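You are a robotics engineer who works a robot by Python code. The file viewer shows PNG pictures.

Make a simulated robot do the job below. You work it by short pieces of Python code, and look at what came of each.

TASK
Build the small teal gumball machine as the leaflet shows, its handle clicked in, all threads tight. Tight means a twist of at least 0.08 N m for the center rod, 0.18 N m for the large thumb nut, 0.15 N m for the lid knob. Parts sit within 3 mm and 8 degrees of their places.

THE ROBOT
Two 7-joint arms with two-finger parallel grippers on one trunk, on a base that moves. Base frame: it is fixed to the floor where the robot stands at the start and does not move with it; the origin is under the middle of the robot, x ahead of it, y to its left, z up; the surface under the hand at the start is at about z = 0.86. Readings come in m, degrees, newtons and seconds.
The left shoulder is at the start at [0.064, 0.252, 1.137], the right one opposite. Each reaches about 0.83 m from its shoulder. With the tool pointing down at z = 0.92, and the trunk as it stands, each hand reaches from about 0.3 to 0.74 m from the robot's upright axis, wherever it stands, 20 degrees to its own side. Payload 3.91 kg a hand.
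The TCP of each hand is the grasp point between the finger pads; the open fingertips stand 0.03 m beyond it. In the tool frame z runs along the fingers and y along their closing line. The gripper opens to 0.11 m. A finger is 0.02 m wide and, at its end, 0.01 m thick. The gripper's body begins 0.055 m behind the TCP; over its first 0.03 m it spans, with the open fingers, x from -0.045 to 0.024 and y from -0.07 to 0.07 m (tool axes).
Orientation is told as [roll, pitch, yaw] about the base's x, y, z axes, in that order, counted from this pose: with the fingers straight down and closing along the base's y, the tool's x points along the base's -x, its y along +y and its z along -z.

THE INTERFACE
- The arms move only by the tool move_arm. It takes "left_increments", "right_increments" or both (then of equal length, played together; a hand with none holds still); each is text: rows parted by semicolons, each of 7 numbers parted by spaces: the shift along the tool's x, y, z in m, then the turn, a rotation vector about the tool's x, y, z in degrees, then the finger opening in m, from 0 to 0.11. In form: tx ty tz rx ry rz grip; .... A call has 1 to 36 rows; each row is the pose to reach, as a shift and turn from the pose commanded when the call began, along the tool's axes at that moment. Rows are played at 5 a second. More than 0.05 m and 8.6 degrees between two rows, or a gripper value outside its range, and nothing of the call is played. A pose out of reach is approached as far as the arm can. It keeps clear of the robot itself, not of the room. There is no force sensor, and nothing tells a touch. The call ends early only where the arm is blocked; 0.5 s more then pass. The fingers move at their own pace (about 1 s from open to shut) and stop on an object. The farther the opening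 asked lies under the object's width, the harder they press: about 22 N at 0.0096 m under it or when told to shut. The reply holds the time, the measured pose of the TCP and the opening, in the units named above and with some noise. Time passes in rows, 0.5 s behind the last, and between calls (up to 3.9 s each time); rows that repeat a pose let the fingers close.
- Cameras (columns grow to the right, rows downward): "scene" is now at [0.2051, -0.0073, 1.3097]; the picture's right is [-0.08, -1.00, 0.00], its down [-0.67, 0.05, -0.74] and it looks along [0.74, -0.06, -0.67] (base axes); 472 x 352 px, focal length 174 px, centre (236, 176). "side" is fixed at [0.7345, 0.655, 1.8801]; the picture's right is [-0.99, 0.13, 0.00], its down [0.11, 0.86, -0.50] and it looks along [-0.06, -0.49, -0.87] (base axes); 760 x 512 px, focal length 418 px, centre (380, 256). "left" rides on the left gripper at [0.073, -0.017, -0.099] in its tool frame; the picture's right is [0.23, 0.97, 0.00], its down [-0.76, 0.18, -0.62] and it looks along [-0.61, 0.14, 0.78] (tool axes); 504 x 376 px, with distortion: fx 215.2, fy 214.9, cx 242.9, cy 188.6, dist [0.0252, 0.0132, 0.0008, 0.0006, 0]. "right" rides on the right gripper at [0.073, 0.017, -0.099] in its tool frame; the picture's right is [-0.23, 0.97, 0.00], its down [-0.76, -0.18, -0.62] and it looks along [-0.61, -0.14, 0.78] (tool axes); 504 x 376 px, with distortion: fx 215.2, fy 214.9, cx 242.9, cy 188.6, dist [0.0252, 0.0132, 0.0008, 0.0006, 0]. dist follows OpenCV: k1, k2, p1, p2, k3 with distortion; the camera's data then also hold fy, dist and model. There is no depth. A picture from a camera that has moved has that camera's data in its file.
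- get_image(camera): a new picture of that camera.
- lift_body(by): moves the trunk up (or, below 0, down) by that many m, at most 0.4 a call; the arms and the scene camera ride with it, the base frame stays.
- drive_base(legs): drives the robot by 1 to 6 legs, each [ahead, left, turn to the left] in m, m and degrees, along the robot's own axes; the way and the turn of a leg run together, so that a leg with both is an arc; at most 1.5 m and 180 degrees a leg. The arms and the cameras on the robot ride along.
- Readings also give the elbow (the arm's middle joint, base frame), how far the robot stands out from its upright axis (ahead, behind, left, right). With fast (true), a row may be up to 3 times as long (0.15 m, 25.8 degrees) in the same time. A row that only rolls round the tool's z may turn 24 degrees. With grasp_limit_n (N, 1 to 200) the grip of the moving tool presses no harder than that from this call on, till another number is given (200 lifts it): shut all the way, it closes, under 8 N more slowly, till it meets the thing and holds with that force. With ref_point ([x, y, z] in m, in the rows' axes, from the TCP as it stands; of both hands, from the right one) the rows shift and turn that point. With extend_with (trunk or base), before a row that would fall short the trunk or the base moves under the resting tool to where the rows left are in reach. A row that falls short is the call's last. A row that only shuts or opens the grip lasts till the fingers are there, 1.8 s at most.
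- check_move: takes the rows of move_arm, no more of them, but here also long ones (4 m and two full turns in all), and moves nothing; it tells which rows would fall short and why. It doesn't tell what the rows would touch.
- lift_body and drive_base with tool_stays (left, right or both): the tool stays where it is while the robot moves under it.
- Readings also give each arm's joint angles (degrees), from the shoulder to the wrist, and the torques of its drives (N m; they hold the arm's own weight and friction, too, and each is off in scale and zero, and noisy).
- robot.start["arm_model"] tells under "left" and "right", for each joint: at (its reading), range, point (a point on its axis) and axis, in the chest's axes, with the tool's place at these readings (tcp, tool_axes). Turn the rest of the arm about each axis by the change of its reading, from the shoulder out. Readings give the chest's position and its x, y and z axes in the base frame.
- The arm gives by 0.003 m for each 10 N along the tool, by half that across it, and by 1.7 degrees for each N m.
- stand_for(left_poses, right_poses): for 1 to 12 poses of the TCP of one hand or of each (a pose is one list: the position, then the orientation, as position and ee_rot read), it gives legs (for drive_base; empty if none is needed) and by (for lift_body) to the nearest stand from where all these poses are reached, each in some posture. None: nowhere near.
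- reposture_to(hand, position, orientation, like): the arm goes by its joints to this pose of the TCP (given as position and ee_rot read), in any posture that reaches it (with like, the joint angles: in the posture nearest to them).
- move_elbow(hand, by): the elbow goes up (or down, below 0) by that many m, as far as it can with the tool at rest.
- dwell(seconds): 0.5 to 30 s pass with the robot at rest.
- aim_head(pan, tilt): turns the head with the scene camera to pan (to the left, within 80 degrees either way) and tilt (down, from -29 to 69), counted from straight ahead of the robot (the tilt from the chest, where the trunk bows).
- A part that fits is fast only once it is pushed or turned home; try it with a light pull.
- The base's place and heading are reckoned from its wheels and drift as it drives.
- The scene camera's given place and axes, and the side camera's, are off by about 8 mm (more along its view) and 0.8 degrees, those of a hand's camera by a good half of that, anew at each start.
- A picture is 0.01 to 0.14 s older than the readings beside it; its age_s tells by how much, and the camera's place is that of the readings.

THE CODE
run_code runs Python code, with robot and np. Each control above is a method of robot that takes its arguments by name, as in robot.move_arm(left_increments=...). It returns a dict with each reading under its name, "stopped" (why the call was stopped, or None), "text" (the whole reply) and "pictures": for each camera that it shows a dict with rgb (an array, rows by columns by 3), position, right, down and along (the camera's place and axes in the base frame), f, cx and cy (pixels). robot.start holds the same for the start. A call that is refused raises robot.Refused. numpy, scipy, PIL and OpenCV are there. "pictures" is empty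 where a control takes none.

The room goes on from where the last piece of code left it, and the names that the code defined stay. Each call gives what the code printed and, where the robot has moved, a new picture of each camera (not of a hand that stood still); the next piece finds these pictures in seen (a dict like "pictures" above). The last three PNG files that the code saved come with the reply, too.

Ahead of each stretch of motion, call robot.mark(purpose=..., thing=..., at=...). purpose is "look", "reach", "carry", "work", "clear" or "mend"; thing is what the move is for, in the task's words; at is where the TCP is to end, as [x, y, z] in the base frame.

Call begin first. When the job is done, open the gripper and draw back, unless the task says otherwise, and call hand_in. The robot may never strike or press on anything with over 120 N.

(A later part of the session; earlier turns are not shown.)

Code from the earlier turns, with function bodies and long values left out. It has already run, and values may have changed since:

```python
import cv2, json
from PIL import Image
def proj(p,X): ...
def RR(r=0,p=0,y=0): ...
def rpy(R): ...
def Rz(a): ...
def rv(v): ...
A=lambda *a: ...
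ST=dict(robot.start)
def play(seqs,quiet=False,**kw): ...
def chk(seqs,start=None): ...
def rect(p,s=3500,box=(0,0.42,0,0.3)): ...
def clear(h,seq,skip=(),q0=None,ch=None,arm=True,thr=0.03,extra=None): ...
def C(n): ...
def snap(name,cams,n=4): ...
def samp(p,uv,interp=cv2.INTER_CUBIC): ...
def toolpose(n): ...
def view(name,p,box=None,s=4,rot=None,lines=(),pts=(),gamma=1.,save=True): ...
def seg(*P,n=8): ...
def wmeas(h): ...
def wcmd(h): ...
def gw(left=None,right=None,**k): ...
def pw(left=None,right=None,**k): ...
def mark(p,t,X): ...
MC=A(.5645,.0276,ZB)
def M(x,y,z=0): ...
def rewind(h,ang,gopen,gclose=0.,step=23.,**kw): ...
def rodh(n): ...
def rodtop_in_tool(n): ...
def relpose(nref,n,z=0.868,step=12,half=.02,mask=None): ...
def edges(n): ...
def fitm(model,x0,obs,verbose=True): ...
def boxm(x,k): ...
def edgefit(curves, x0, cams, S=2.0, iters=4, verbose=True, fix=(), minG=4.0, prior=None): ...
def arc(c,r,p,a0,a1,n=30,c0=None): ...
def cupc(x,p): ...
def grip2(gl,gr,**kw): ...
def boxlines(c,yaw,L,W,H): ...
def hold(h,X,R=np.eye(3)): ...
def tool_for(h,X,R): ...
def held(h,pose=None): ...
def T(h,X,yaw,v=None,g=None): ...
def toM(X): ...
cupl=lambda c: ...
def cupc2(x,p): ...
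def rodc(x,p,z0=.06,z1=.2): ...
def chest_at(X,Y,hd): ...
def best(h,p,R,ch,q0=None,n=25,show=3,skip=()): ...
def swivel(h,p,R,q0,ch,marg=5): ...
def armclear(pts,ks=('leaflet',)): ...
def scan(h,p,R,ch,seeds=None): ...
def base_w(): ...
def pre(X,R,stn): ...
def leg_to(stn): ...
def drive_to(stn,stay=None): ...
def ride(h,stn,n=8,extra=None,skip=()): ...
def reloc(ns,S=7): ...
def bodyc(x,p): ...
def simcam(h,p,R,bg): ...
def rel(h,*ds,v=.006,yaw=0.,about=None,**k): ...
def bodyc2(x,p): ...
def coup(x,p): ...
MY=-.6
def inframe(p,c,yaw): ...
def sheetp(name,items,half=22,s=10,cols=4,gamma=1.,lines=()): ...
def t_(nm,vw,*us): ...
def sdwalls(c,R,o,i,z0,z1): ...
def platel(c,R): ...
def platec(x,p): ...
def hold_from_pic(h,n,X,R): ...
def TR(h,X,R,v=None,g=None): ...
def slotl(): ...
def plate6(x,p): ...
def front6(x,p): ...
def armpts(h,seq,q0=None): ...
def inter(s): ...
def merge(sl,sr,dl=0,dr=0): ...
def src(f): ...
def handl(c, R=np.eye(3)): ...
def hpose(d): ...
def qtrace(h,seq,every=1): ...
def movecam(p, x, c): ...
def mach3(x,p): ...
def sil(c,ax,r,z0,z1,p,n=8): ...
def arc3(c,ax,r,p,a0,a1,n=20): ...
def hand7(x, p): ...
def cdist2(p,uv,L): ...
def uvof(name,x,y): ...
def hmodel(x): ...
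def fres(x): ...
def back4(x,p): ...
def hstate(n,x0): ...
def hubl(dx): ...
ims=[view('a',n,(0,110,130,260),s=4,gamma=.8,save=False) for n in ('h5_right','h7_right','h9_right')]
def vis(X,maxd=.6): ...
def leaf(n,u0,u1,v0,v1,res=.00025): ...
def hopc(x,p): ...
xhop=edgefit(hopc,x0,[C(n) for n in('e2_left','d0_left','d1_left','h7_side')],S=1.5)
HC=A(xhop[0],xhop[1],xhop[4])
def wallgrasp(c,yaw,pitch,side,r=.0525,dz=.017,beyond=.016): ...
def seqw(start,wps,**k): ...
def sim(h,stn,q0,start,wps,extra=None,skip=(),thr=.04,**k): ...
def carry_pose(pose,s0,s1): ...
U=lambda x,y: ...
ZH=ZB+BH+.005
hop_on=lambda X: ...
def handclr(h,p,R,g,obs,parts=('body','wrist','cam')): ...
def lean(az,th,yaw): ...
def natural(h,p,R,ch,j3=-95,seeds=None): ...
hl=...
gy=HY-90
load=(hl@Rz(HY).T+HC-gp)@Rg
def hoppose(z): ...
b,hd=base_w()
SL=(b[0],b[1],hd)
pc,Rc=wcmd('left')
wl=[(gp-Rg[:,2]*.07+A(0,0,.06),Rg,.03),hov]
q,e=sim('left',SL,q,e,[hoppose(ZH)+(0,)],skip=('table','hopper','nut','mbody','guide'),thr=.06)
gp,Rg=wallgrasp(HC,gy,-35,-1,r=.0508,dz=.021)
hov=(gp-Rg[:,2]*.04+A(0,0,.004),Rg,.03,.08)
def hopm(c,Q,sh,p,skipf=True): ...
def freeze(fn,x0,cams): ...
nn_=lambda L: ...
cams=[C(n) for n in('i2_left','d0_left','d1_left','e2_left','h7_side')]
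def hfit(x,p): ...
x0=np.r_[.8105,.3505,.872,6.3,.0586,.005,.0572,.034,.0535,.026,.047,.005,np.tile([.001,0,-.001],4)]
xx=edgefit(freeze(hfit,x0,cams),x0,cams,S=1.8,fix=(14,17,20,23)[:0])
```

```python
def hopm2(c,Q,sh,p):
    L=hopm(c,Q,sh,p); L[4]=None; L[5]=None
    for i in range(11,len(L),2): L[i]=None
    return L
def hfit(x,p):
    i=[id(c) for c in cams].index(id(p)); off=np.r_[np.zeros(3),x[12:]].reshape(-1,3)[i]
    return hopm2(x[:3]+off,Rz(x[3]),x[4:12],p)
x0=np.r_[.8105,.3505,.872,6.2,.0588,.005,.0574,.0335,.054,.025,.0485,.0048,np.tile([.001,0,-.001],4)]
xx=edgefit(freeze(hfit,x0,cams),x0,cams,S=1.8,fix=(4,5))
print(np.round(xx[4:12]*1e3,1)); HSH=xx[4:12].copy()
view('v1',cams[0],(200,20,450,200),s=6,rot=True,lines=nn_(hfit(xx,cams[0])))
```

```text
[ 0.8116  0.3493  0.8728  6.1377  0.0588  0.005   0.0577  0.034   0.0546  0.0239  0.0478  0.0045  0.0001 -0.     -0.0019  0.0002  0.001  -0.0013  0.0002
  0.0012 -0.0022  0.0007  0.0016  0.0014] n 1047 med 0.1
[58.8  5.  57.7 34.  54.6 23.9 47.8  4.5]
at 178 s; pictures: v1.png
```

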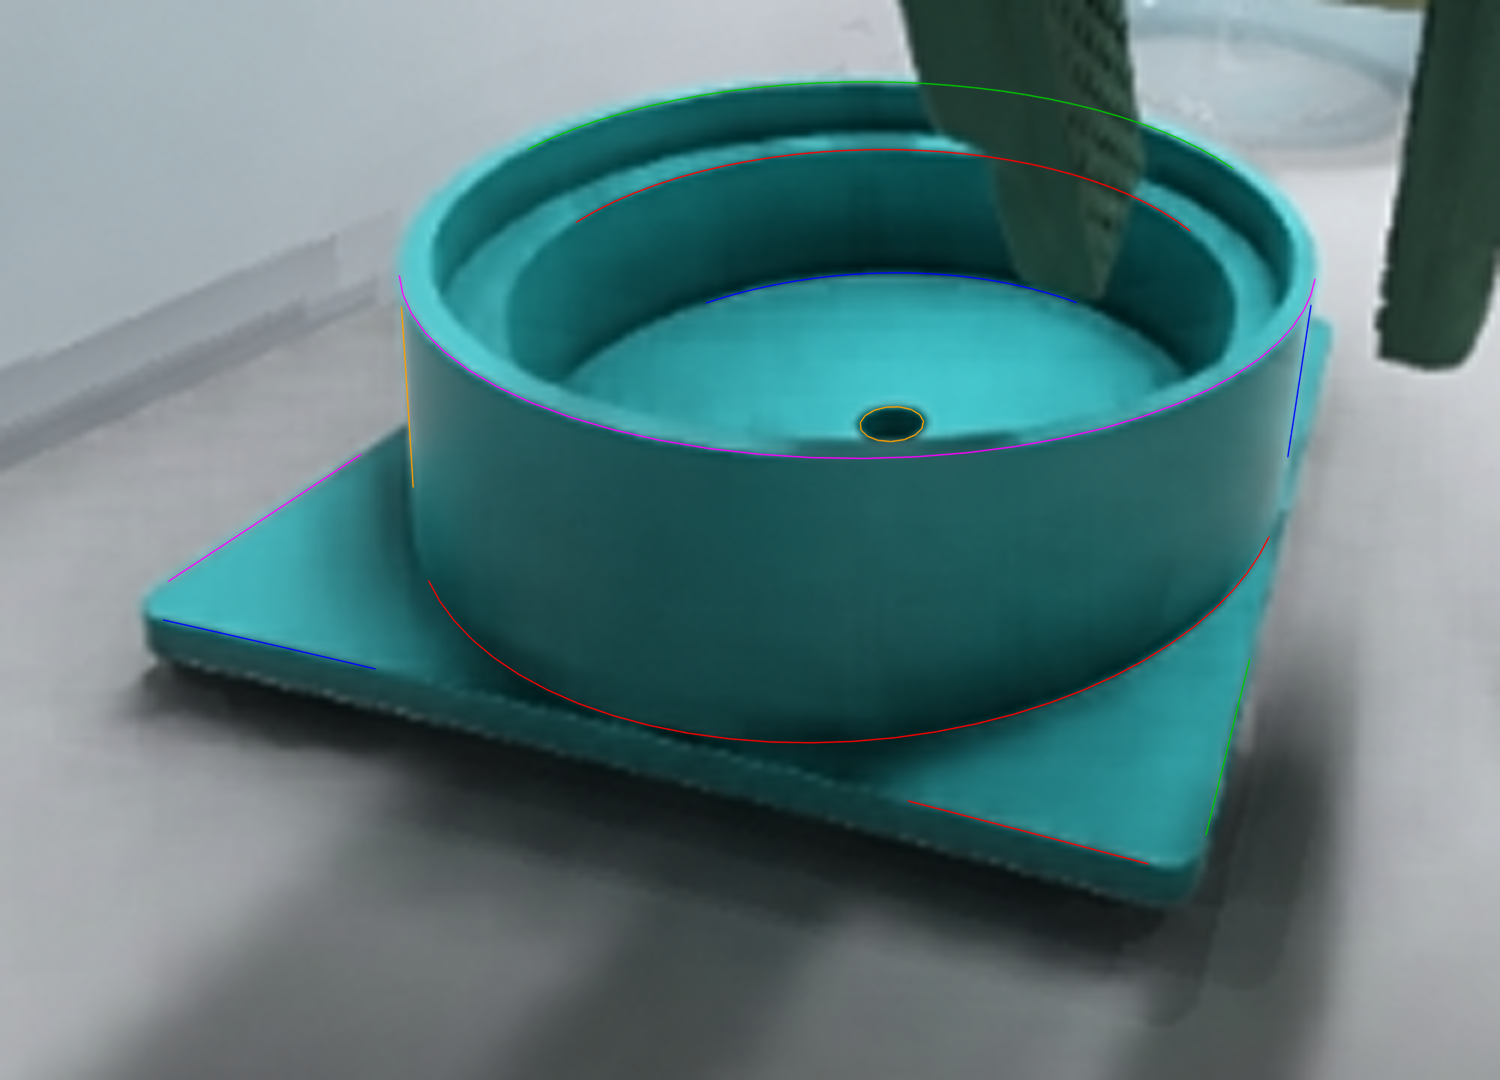

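```python
HC=xx[:3].copy(); HY=xx[3]
gp,Rg=wallgrasp(HC,HY-90,-35,-1,r=.0513,dz=.0205)
def cerr(h,n=None):
    p=toolpose(n)[0] if n else wmeas(h)[0]; return p-wcmd(h)[0]
e_=cerr('left','i2_left'); print(e_)
def go_close(h,wps,g=0.,**k):
    s=pw(**{h:wps}); l=s[h][-1]; s[h]+=[l,(l[0],l[1],g)]; c=chk(s); assert 'every row' in c,c; return play(s,**k)
go_close('left',[(gp-e_-Rg[:,2]*.025,Rg,.028,.03),(gp-e_,Rg,.026,.015)])
snap('i3',['left'])
def hop6(x,p): return hopm2(x[:3],rv([x[4],x[5],0])@Rz(x[3]),HSH,p)
x0=np.r_[HC,HY,0,0]; c3=C('i3_left'); x3=edgefit(freeze(hop6,x0,[c3]),x0,[c3],S=2.5)
view('v1',c3,(180,20,480,240),s=5,rot=True,lines=nn_(hop6(x3,c3)))
```

```text
[-0.0008  0.001   0.0011]
left pos [0.7598 0.3504 0.9053] rot [0.0, -35.1, -83.7] grip 0.0117 | err mm [-0.6 -0.1  0. ] deg [-0.1  -0.01  0.07]
   q [96.8, 47.6, -117.6, 96.3, 89.0, -25.3, -8.6] tau [18.32, -0.09, 6.02, 0.46, -0.03, 0.53, -0.09] elbow [0.6691, 0.7105, 1.217]
   t 179.5 base [0.217, 0.4172, -28.6] chest [0.2118, 0.4155, 1.2513] trunk [-0.499, 0.015]
[ 0.8123  0.3475  0.8719  5.9621  0.1224 -0.1087] n 146 med 0.15
at 180 s; pictures: scene, left, side, v1.png
```

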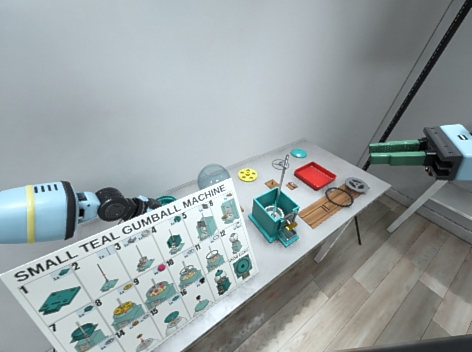

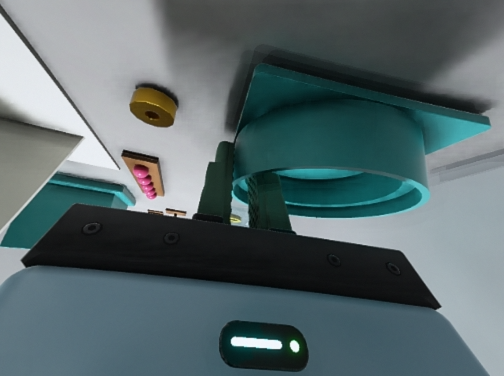

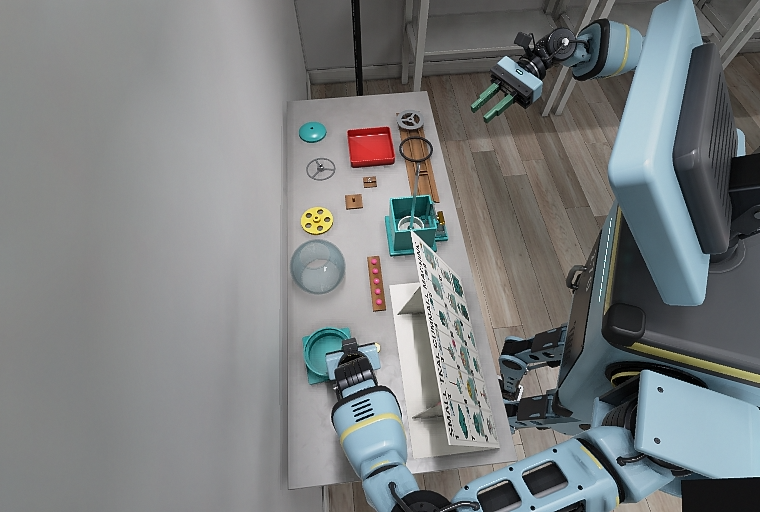

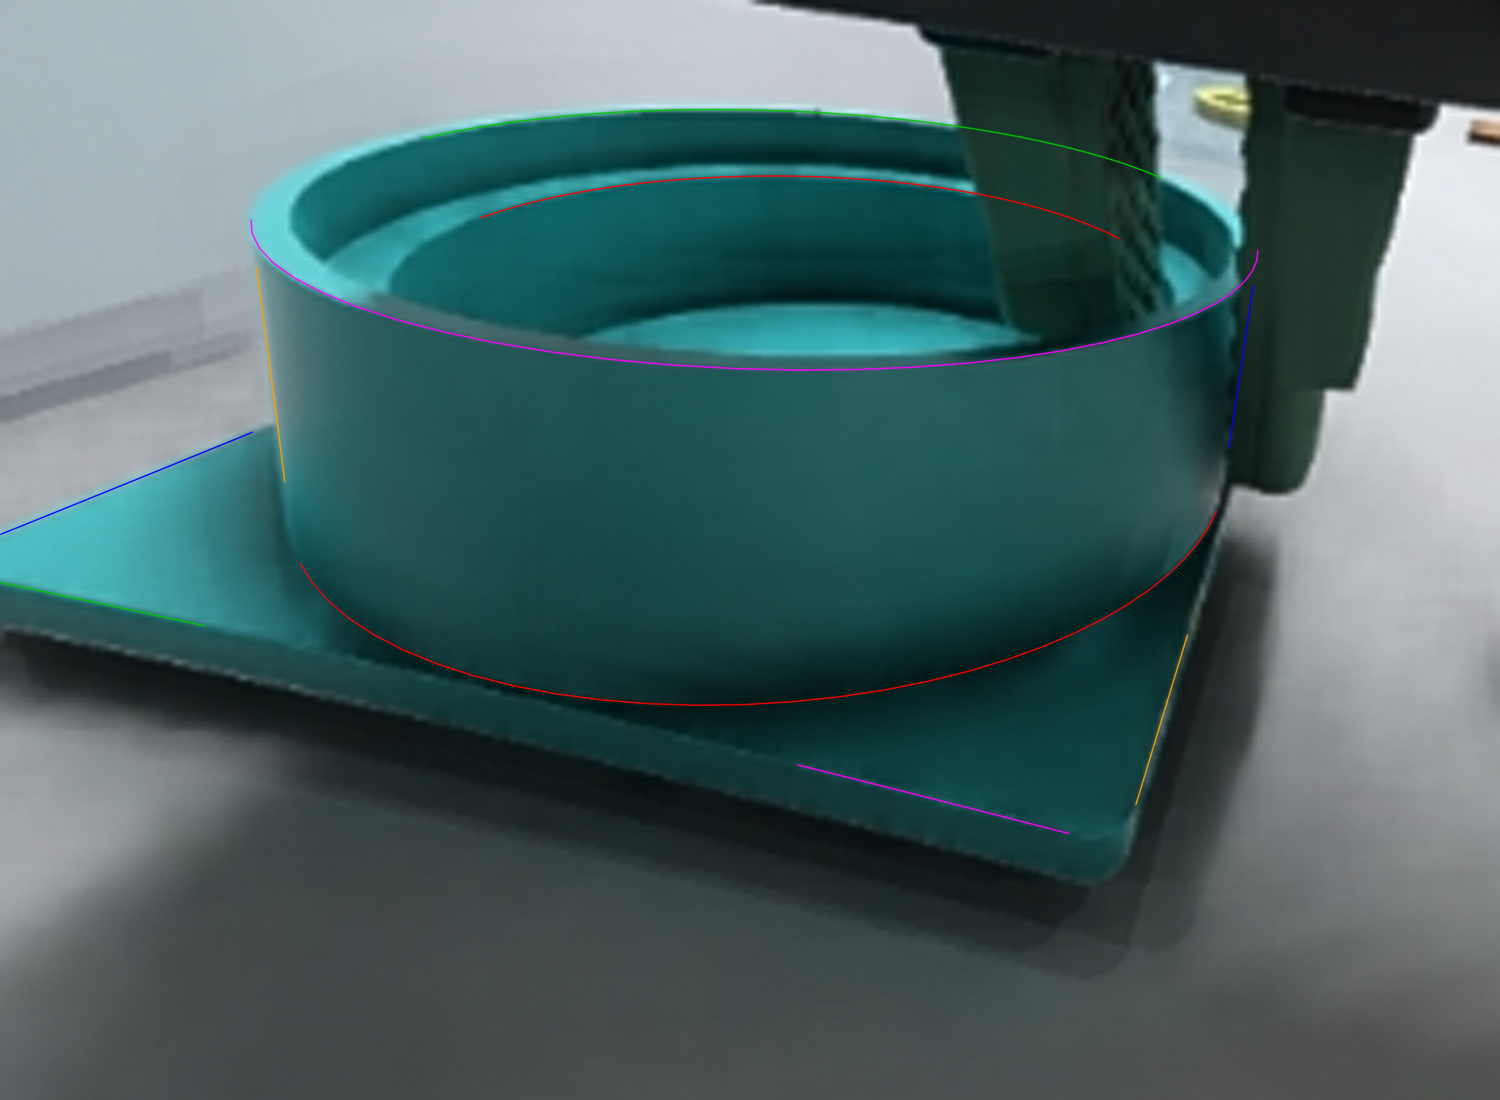

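```python
hold_from_pic('left','i3_left',x3[:3],Rz(x3[3]))
pc,Rc=wcmd('left'); load=(hl@Rz(HY).T+HC-pc)@Rc
tgt=T('left',A(MC[0],MC[1],1.183),MY)
wl=[(pc+A(0,0,.02),Rc,0,.015),(pc+A(0,0,.2),Rc,0),(pc+A(-.03,-.06,.315),Rc,0),(tgt[0]+A(.02,.035,.012),tgt[1],0),(tgt[0],tgt[1],0,.02)]
s=pw(wl); clear('left',s['left'],skip=('table','hopper','nut','knob'),extra=load,thr=.05); inter(s); c=chk(s); assert 'every row' in c,c
mark('carry','teal hopper',tgt[0])
play(s)
snap('i4',['left','right','scene'],n=6)
X,R=held('left',toolpose('i4_left')); print(X,rpy(R@RR(0,0,0)))
x0=np.r_[X,MY,0,0]
for k,n in enumerate(('i4_left','i4_right')):
    c=C(n); view('v%d'%(k+1),c,(130,0,504,240) if k==0 else (130,0,400,220),s=4,rot=k==0,lines=nn_(hop6(x0,c))+[seg(M(0,0,0),M(0,0,.283))])
```

```text
left 21 rows; near: {'load-rod': (13, 20), 'finger-rod': (45, 19), 'fore-leaflet': (47, 0)} q [ 128.   -3. -101.   81.  105.  -50.   24.]
arm gap mm [384, 384, 384, 384, 384, 384, 384, 384, 384, 384, 384, 347, 310, 272, 236, 199, 165, 136, 114, 100, 95]
left pos [0.5131 0.0362 1.2152] rot [0.1, -34.9, -90.3] grip 0.0117 | err mm [-0.7  0.4 -0.4] deg [ 0.09 -0.07  0.05]
   q [128.2, -3.5, -100.7, 81.0, 105.7, -50.4, 23.6] tau [19.93, 4.12, 6.75, -4.2, -0.42, 0.69, -0.16] elbow [0.5877, 0.443, 1.3963]
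   t 184.1 base [0.217, 0.4172, -28.6] chest [0.2123, 0.4153, 1.251] trunk [-0.499, 0.015]
[0.5643 0.0285 1.1834] [ 0.0131 -0.0353 -0.6861]
at 184 s; pictures: scene, left, side, v1.png, v2.png
```

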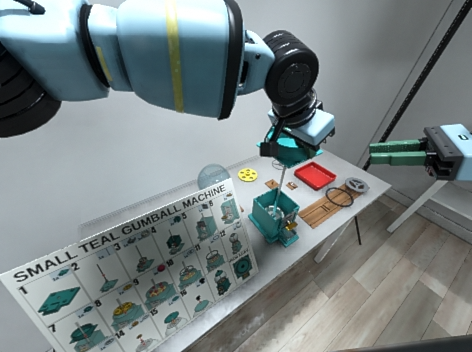

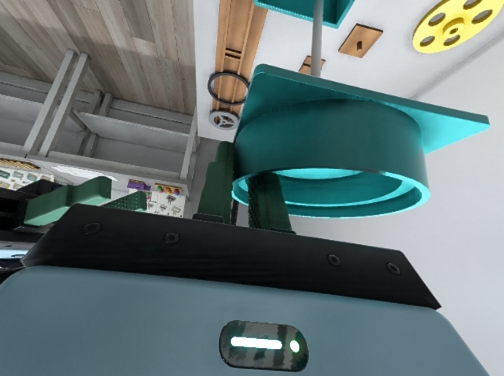

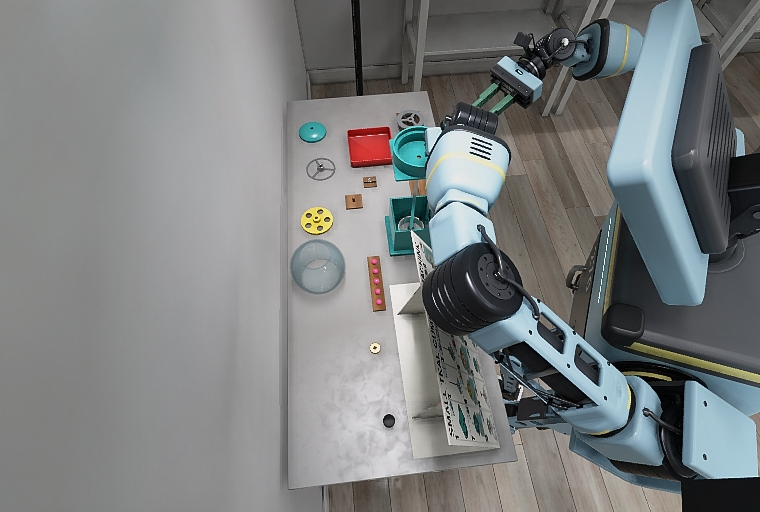

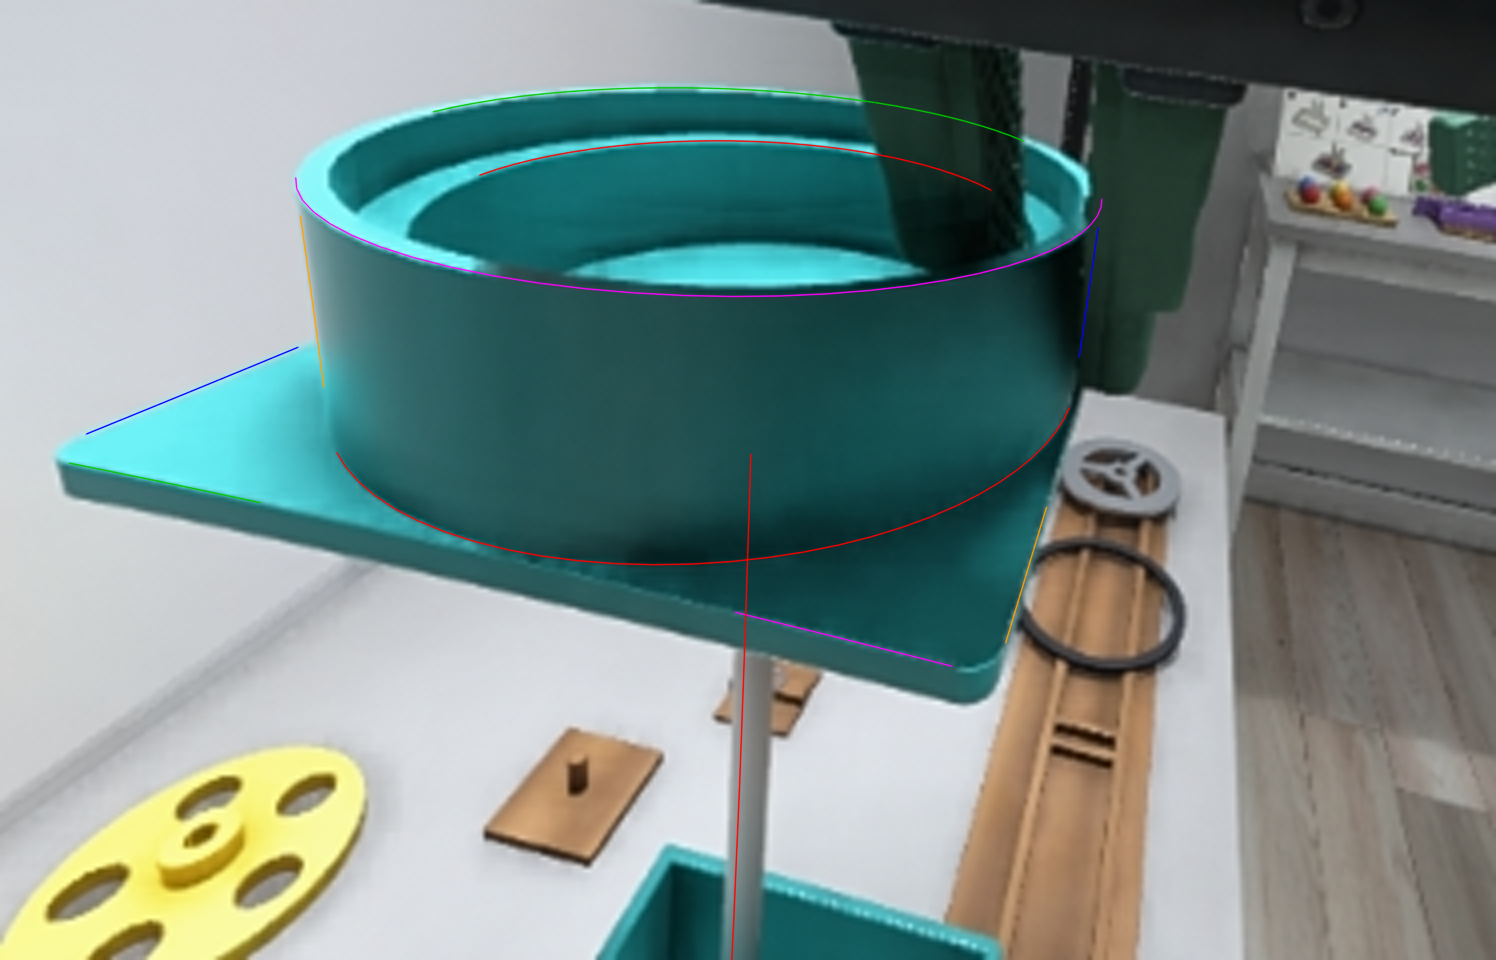

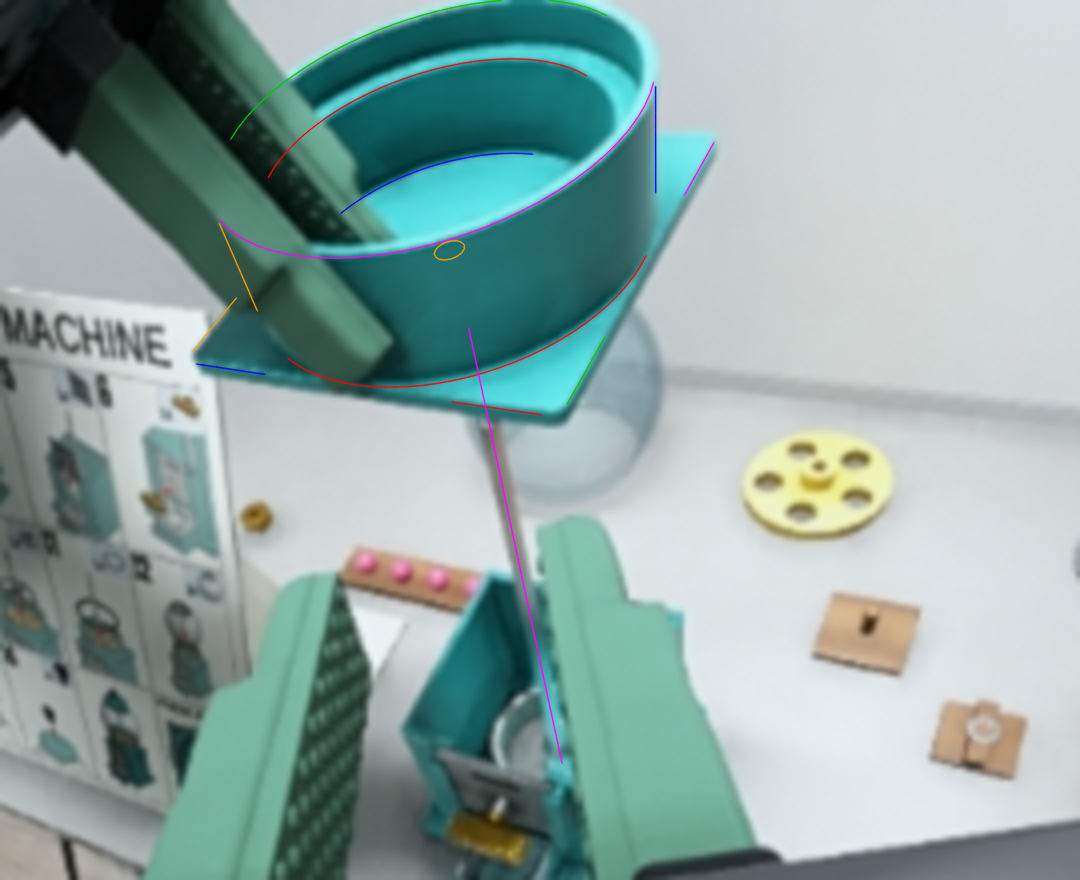

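```python
def rodfit(c,z0,z1,S=4,r=.004,free_lean=True,verbose=False,base=None):
    # returns a plane (through the camera) that holds the rod's axis: point at tip height, lateral unit vector
    b=M(0,0,0) if base is None else base
    v=b-c['position']; v[2]=0; v/=np.linalg.norm(v); w=np.cross(A(0,0,1),v)
    def cur(x,p):
        P=lambda z:A(b[0],b[1],z)+w*(x[0]+x[1]*(z-1.159))
        return [seg(P(z0)+s_*x[2]*w,P(z1)+s_*x[2]*w,n=40) for s_ in(1,-1)]
    best=None
    for o in np.arange(-.004,.0041,.001):
        L=cur([o,0,r],c); sc=0
        for l,s_ in zip(L,(1,-1)):
            sc+=np.median(np.linalg.norm(samp(c,proj(c,l+w*.0008))-samp(c,proj(c,l-w*.0008)),axis=-1))**.5
        if best is None or sc>best[0]: best=(sc,o)
    x=edgefit(cur,[best[1],0,r],[c],S=1.5,fix=() if free_lean else (1,),verbose=verbose)
    return (lambda z:A(b[0],b[1],z)+w*(x[0]+x[1]*(z-1.159))),w,x,cur(x,c)
def offs(items):
    # items: (w, rod point - part point); returns the xy shift the part needs
    W=np.array([w[:2] for w,d in items]); b=np.array([w@d for w,d in items]); print('lateral mm',np.round(b*1e3,2),'dirs',np.round(W,2).tolist())
    return np.r_[np.linalg.lstsq(W,b,rcond=None)[0],0]
cl_,cr_=C('i4_left'),C('i4_right')
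xL=edgefit(freeze(hop6,x0,[cl_]),x0,[cl_],S=2)
def hop6r(x,p):
    L=hop6(x,p); L[10]=None if len(L)>10 and False else L[10]; L[9]=None; return L
xR=edgefit(freeze(hop6r,xL,[cr_]),xL,[cr_],S=2.5,fix=(3,4,5))
fl,wl_,rl_,Ll=rodfit(cl_,1.0,1.115,verbose=True); fr,wr_,rr_,Lr=rodfit(cr_,1.05,1.12,verbose=True)
f1,w1,r1,L1=rodfit(C('i1_right'),1.05,1.155,verbose=True)
d=offs([(wl_,fl(1.159)-xL[:3]),(wr_,fr(1.159)-xR[:3])]); print(d*1e3)
d=offs([(wl_,fl(1.159)-xL[:3]),(w1,f1(1.159)-xR[:3])]); print(d*1e3)
view('v1',cl_,(200,0,504,240),s=4,rot=True,lines=nn_(hop6(xL,cl_))+Ll); view('v2',cr_,(160,0,330,160),s=6,lines=nn_(hop6r(xR,cr_))+Lr)
```

```text
[ 0.5646  0.0282  1.1829 -0.4352  0.1641  0.0999] n 151 med 0.16
[ 0.5677  0.0297  1.1819 -0.4352  0.1641  0.0999] n 180 med 0.2
[-0.0021 -0.0029  0.0039] n 55 med 0.18
[0.0003 0.0049 0.0037] n 80 med 0.07
[-0.0009 -0.0045  0.0036] n 79 med 0.09
lateral mm [-1.88  0.35] dirs [[0.89, 0.46], [-0.53, 0.85]]
[-1.7573 -0.7005  0.    ]
lateral mm [-1.88 -0.85] dirs [[0.89, 0.46], [-0.54, 0.84]]
[-1.2046 -1.7737  0.    ]
at 184 s; pictures: v1.png, v2.png
```

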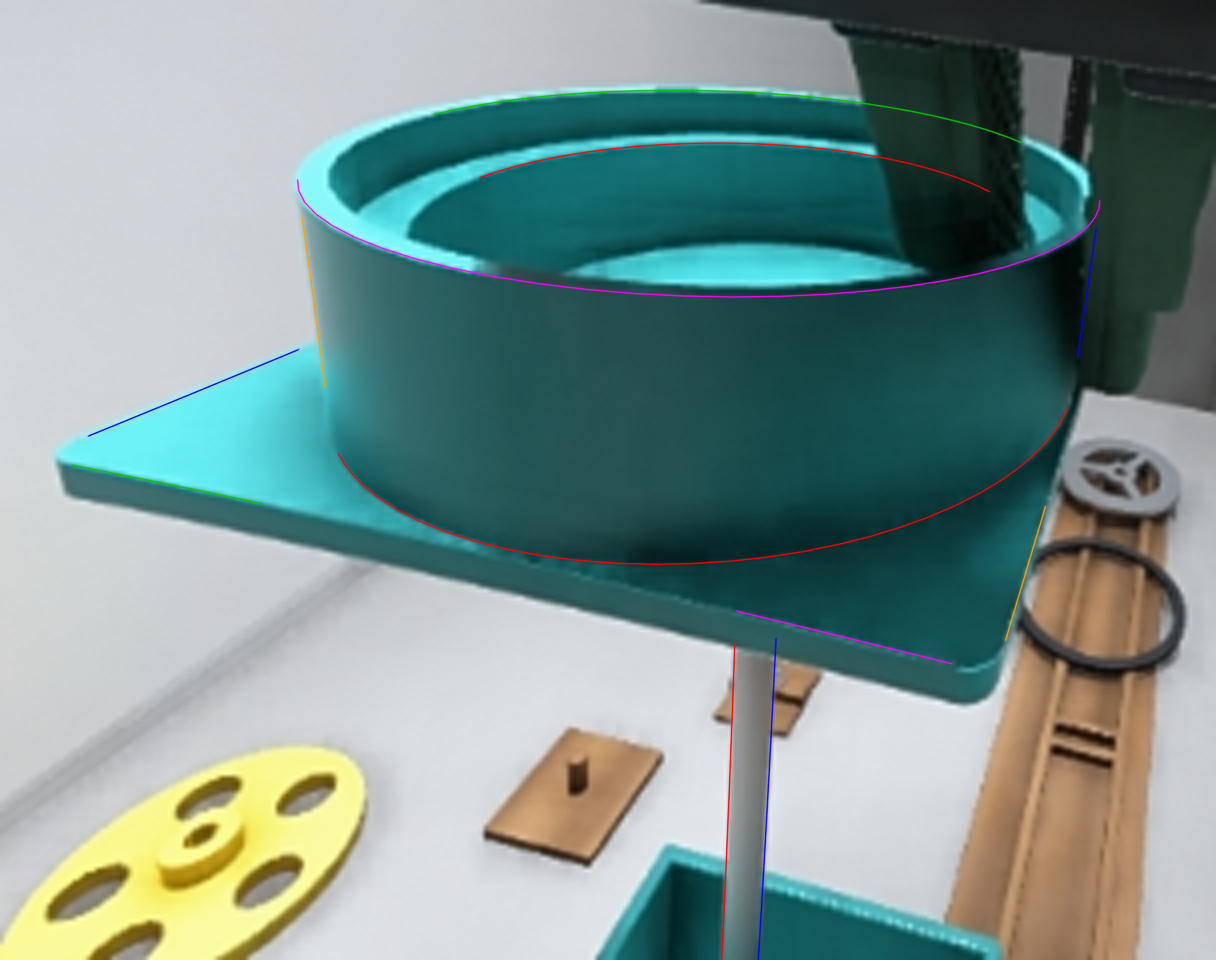

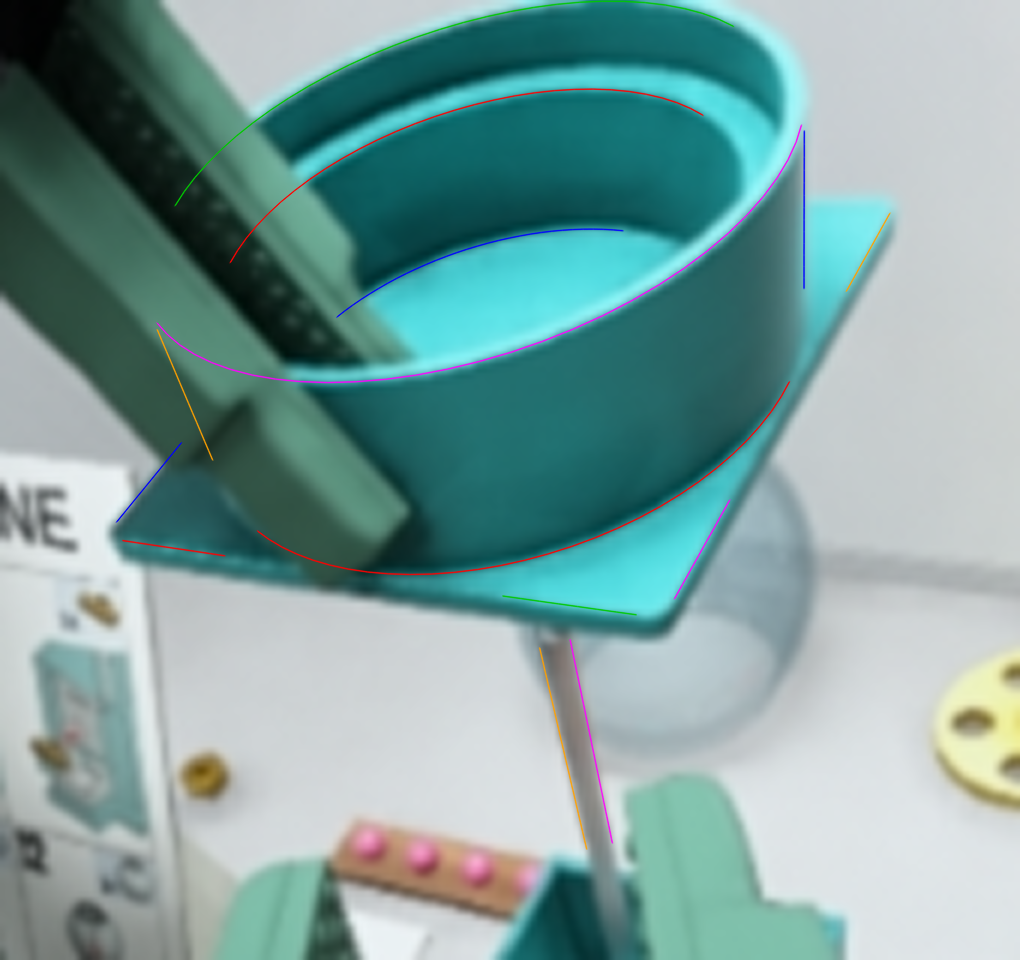

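```python
def shift(a,b,box):
    g=lambda p:cv2.cvtColor(p['rgb'],cv2.COLOR_RGB2GRAY).astype(np.float32)[box[1]:box[3],box[0]:box[2]]
    Wm=np.eye(2,3,dtype=np.float32); cc_,Wm=cv2.findTransformECC(g(a),g(b),Wm,cv2.MOTION_TRANSLATION,(3,100,1e-6),None,1); return np.round(Wm[:,2],2),round(cc_,3)
c1=C('i1_right')
for box in ((310,100,360,140),(215,132,250,152),(250,108,266,130),(330,145,390,200),(60,80,150,150)): print(box,shift(c1,cr_,box))
print('pred shift',proj(cr_,M(0,0,.25))-proj(c1,M(0,0,.25)))
ims=[view('a',c,(232,70,282,150),s=11,save=False,lines=L) for c,L in((c1,L1),(c1,[]),(cr_,Lr))]
Image.fromarray(np.concatenate(ims,1)).save('v1.png')
for zz in ((1.05,1.12),(1.03,1.12),(1.07,1.12)):
    print(rodfit(c1,*zz,free_lean=False)[2],rodfit(cr_,*zz,free_lean=False)[2])
print(rodfit(c1,1.125,1.155,free_lean=False)[2])
```

```text
(310, 100, 360, 140) (array([ 0.02, -0.11], dtype=float32), 0.987)
(215, 132, 250, 152) (array([-0.09, -0.03], dtype=float32), 0.989)
(250, 108, 266, 130) (array([-0.03,  0.26], dtype=float32), 0.959)
(330, 145, 390, 200) (array([ 0.01, -0.03], dtype=float32), 0.994)
Traceback (most recent call last):
  File "code129", line 5, in <module>
    for box in ((310,100,360,140),(215,132,250,152),(250,108,266,130),(330,145,390,200),(60,80,150,150)): print(box,shift(c1,cr_,box))
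                                                                                                                    ~~~~~^^^^^^^^^^^^
  File "code129", line 3, in shift
    Wm=np.eye(2,3,dtype=np.float32); cc_,Wm=cv2.findTransformECC(g(a),g(b),Wm,cv2.MOTION_TRANSLATION,(3,100,1e-6),None,1); return np.round(Wm[:,2],2),round(cc_,3)
                                            ~~~~~~~~~~~~~~~~~~~~^^^^^^^^^^^^^^^^^^^^^^^^^^^^^^^^^^^^^^^^^^^^^^^^^^^^^^^^^
cv2.error: OpenCV(4.12.0) /io/opencv/modules/video/src/ecc.cpp:589: error: (-7:Iterations do not converge) The algorithm stopped before its convergence. The correlation is going to be minimized. Images may be uncorrelated or non-overlapped in function 'findTransformECC'
at 184 s; pictures: none, as the robot has not moved
```

```python
print('pred shift',proj(cr_,M(0,0,.25))-proj(c1,M(0,0,.25)))
c1b=dict(cr_); c1b['rgb']=c1['rgb']
for zz in ((1.05,1.12),(1.05,1.155),(1.125,1.155)):
    print(zz,rodfit(c1b,*zz,free_lean=False)[2],rodfit(c1b,*zz)[2])
print(rodfit(cr_,1.05,1.12,free_lean=False)[2], rodfit(cl_,1.0,1.11,free_lean=False)[2])
f1,w1,r1,L1=rodfit(c1b,1.05,1.155)
ims=[view('a',c,(232,70,282,150),s=11,save=False,lines=L) for c,L in((c1b,L1),(c1b,[]),(cr_,Lr))]
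Image.fromarray(np.concatenate(ims,1)).save('v1.png')
d=offs([(wl_,fl(1.159)-xL[:3]),(w1,f1(1.159)-xR[:3])]); print(d*1e3)
```

```text
pred shift [ 0.2733 -0.1311]
(1.05, 1.12) [-0.0001  0.      0.0037] [0.     0.0022 0.0037]
(1.05, 1.155) [-0.0002  0.      0.0037] [-0.0004 -0.0032  0.0036]
(1.125, 1.155) [0.0001 0.     0.004 ] [ 0.     -0.0062  0.004 ]
[-0.0001  0.      0.0037] [-0.0019  0.      0.0039]
lateral mm [-1.88 -0.42] dirs [[0.89, 0.46], [-0.53, 0.85]]
[-1.406  -1.3826  0.    ]
at 184 s; pictures: v1.png
```

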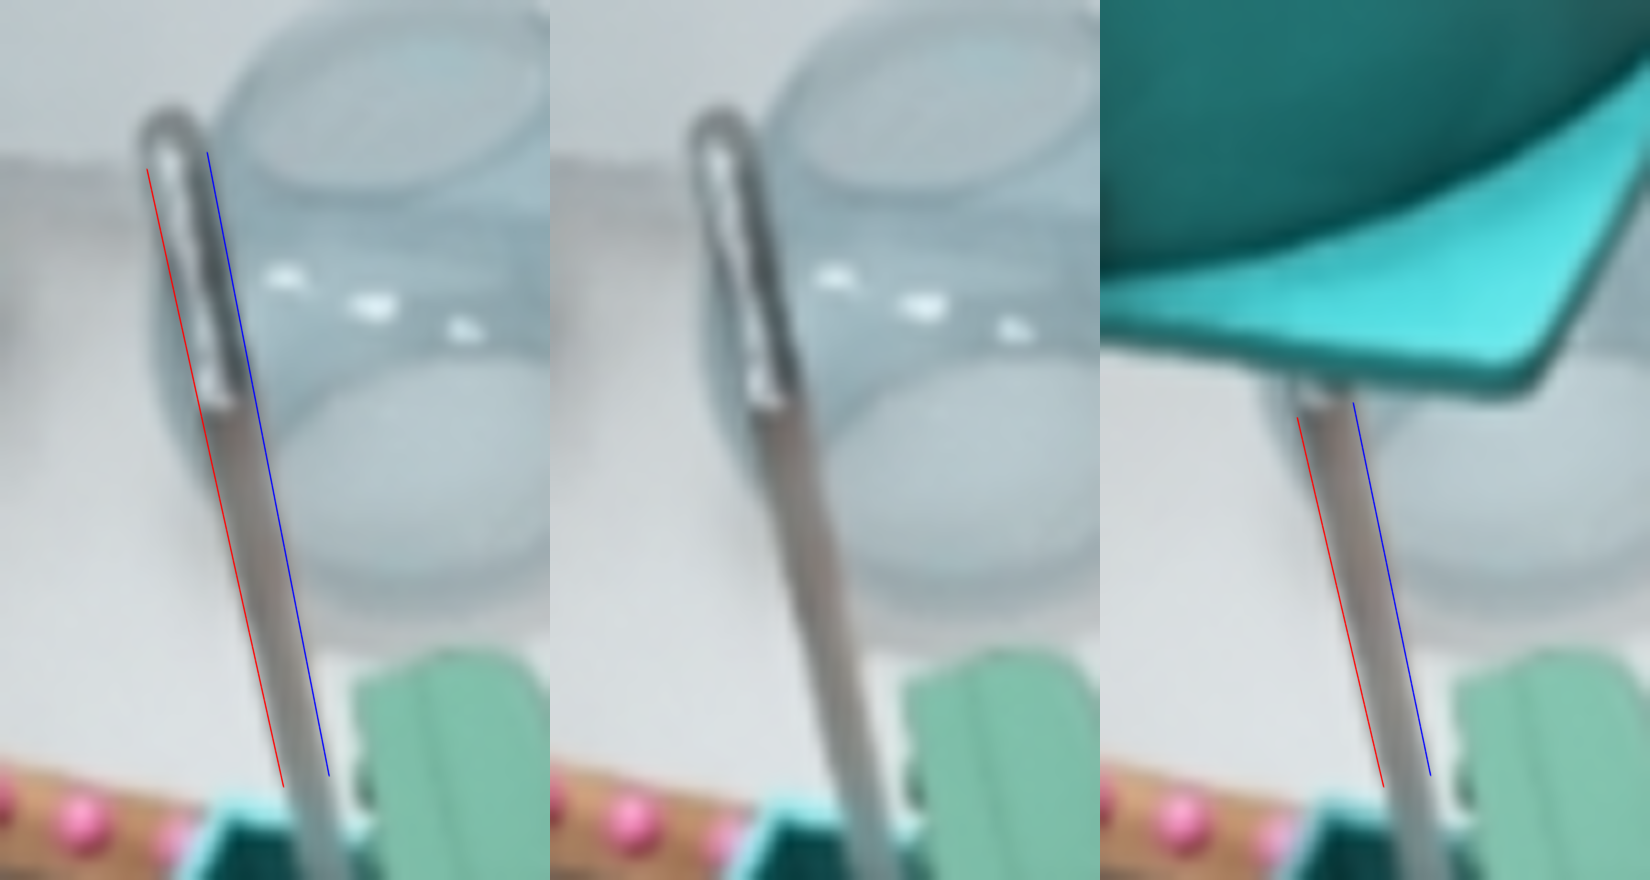

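```python
rel('left',A(-.0015,-.001,-.0155),v=.008)
def hopalign(tag,dz,top=1.11):
    snap(tag,['left','right'],n=6); cl_,cr_=C(tag+'_left'),C(tag+'_right')
    X,R=held('left',toolpose(tag+'_left')); x0=np.r_[X,MY,0,0]
    xL=edgefit(freeze(hop6,x0,[cl_]),x0,[cl_],S=2); x1=xL+A(.003,.0015,-.001,0,0,0)
    xR=edgefit(freeze(hop6r,x1,[cr_]),x1,[cr_],S=2.5,fix=(3,4,5))
    fl,wl_,rl_,Ll=rodfit(cl_,X[2]-.17,X[2]-.072,free_lean=False,verbose=True); fr,wr_,rr_,Lr=rodfit(cr_,1.05,X[2]-.065,free_lean=False,verbose=True)
    d=offs([(wl_,fl(1.159)-xL[:3]),(wr_,fr(1.159)-xR[:3])]); print('shift',d*1e3)
    view('v1',cr_,(160,0,330,160),s=5,lines=nn_(hop6r(xR,cr_))+Lr); return d
d=hopalign('i5',0)
```

```text
left pos [0.5131 0.0338 1.1995] rot [0.1, -34.9, -90.3] grip 0.0117 | err mm [ 0.8 -1.  -0.6] deg [ 0.09 -0.07  0.05]
   q [127.1, -3.8, -101.8, 81.9, 103.9, -49.0, 24.9] tau [19.17, 3.35, 6.56, -4.61, -0.41, 0.72, -0.26] elbow [0.5883, 0.442, 1.387]
   t 185.4 base [0.217, 0.4172, -28.6] chest [0.2122, 0.4152, 1.251] trunk [-0.499, 0.015]
[ 0.5633  0.0266  1.1663 -0.381   0.2641  0.1268] n 153 med 0.19
[ 0.5658  0.0286  1.1662 -0.381   0.2641  0.1268] n 189 med 0.17
[-0.0017  0.      0.0039] n 63 med 0.2
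[-0.0001  0.      0.0035] n 79 med 0.06
lateral mm [ 0.45 -0.17] dirs [[0.88, 0.47], [-0.53, 0.85]]
shift [0.4657 0.0884 0.    ]
at 185 s; pictures: scene, left, side, v1.png
```

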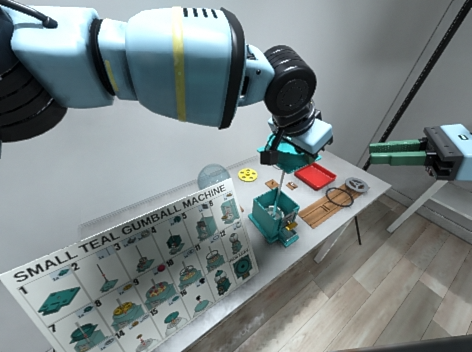

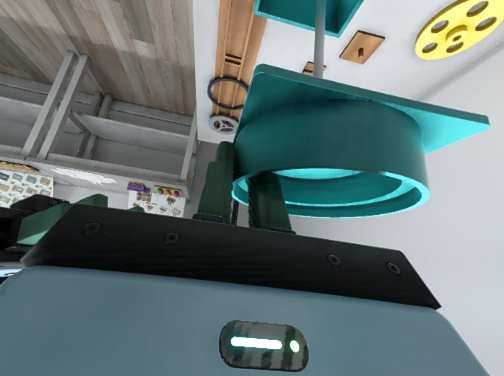

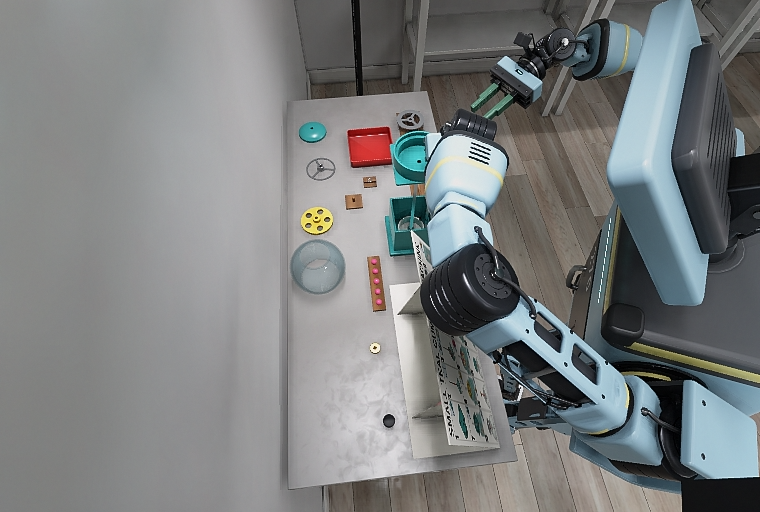

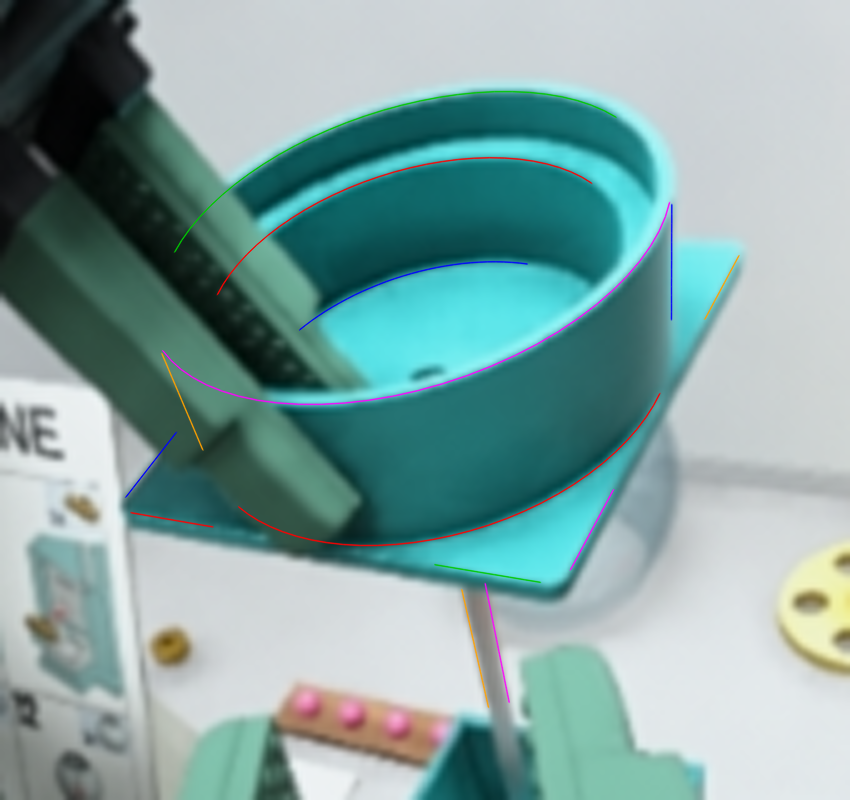

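```python
rel('left',A(.0003,0,-.012),v=.003)
d=hopalign('i6',0)
```

```text
left pos [0.5117 0.0356 1.1881] rot [0.1, -34.9, -90.3] grip 0.0117 | err mm [-0.9  0.8  0. ] deg [ 0.09 -0.07  0.05]
   q [126.3, -3.8, -102.6, 82.8, 102.5, -47.8, 26.0] tau [19.34, 3.66, 6.77, -4.25, -0.36, 0.58, -0.23] elbow [0.5917, 0.4411, 1.3861]
   t 186.8 base [0.217, 0.4172, -28.6] chest [0.2123, 0.4153, 1.251] trunk [-0.499, 0.015]
[ 0.5626  0.0281  1.1546 -0.4003  0.152   0.0275] n 155 med 0.17
[ 0.5654  0.0287  1.155  -0.4003  0.152   0.0275] n 182 med 0.17
[-0.0013  0.      0.004 ] n 65 med 0.2
[-0.      0.      0.0036] n 76 med 0.07
lateral mm [ 0.74 -0.39] dirs [[0.88, 0.47], [-0.53, 0.85]]
shift [0.8089 0.0504 0.    ]
at 187 s; pictures: scene, left, side, v1.png
```

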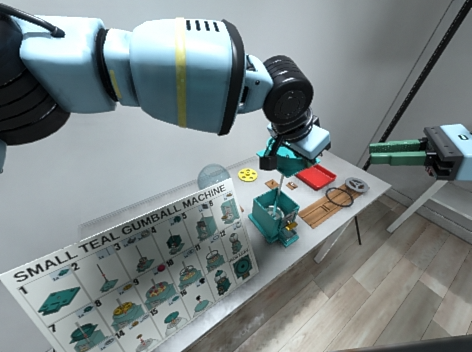

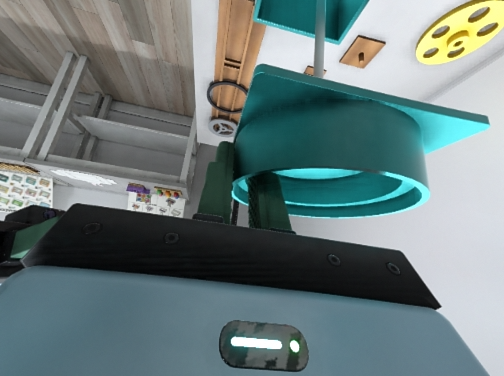

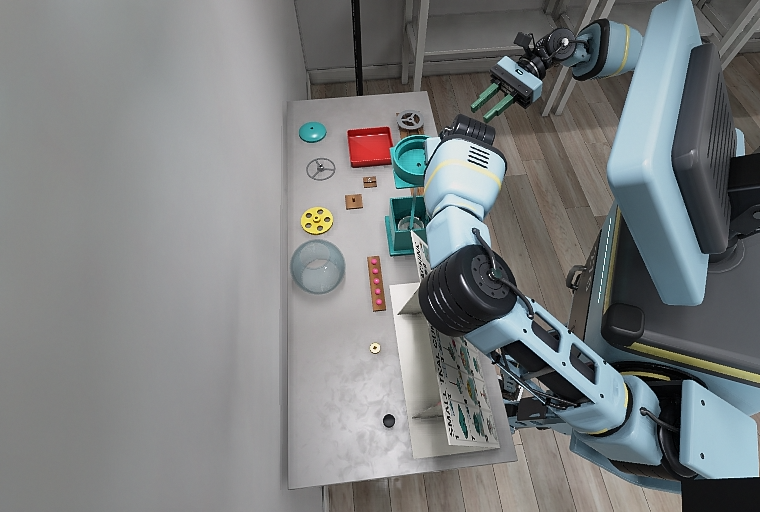

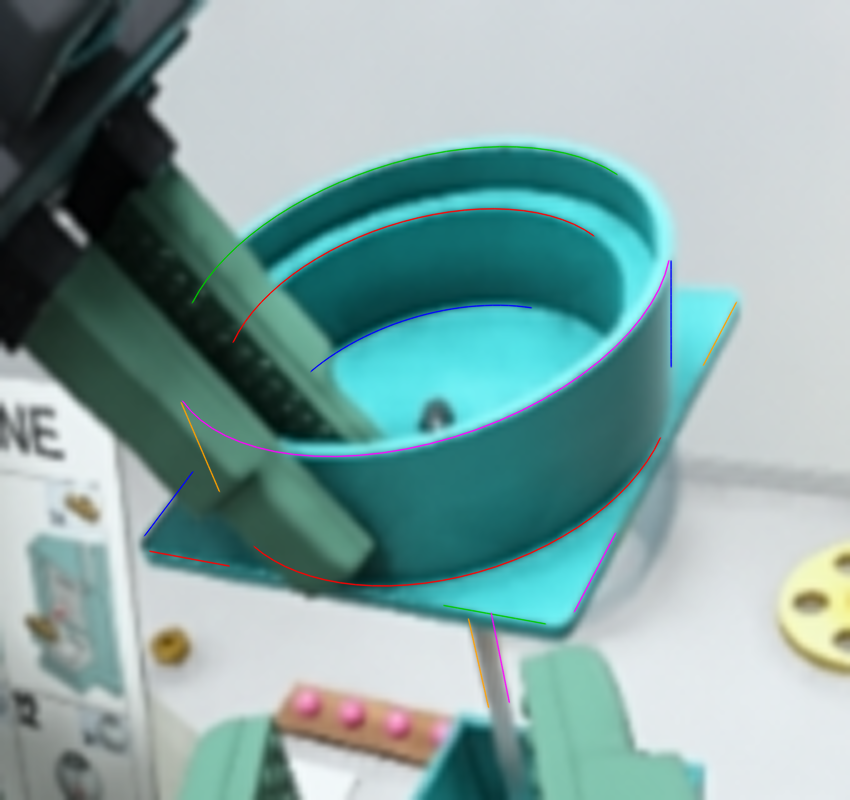

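```python
pc,Rc=wcmd('left')
gw([(pc+A(.0007,0,-.012),Rc,0,.006),(pc+A(.0007,0,-.045),Rc,0,.009),(pc+A(.0007,0,-.085),Rc,0,.014)])
def hopalign2(tag):
    snap(tag,['left','right'],n=6); cl_,cr_=C(tag+'_left'),C(tag+'_right')
    X,R=held('left',toolpose(tag+'_left')); x0=np.r_[X,MY,0,0]
    xL=edgefit(freeze(hop6,x0,[cl_]),x0,[cl_],S=2)
    fl,wl_,rl_,Ll=rodfit(cl_,X[2]+.02,min(X[2]+.06,1.15),free_lean=False,verbose=True); fr,wr_,rr_,Lr=rodfit(cr_,max(1.11,X[2]+.01),1.155,free_lean=False,verbose=True)
    print('left lateral',wl_@(fl(1.159)-xL[:3])*1e3)
    view('v1',cr_,(160,30,360,220),s=5,lines=Lr); view('v2',cl_,(150,0,504,240),s=3,rot=True,lines=nn_(hop6(xL,cl_))+Ll); return xL
xL=hopalign2('i7')
```

```text
left pos [0.5137 0.0342 1.1034] rot [0.1, -34.9, -90.3] grip 0.0117 | err mm [ 0.4 -0.6  0.3] deg [ 0.09 -0.07  0.05]
   q [120.4, -5.5, -110.3, 85.0, 93.8, -39.4, 32.3] tau [20.01, 3.03, 7.04, -3.46, -0.38, 0.61, -0.2] elbow [0.5995, 0.4279, 1.3477]
   t 189.3 base [0.217, 0.4172, -28.6] chest [0.2117, 0.4163, 1.2501] trunk [-0.499, 0.015]
[ 0.5642  0.0259  1.0693 -0.433   0.14    0.1384] n 151 med 0.18
[-0.0024  0.      0.0038] n 76 med 0.19
[-0.001   0.      0.0035] n 77 med 0.38
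left lateral -0.7405022756923921
at 189 s; pictures: scene, left, side, v1.png, v2.png
```

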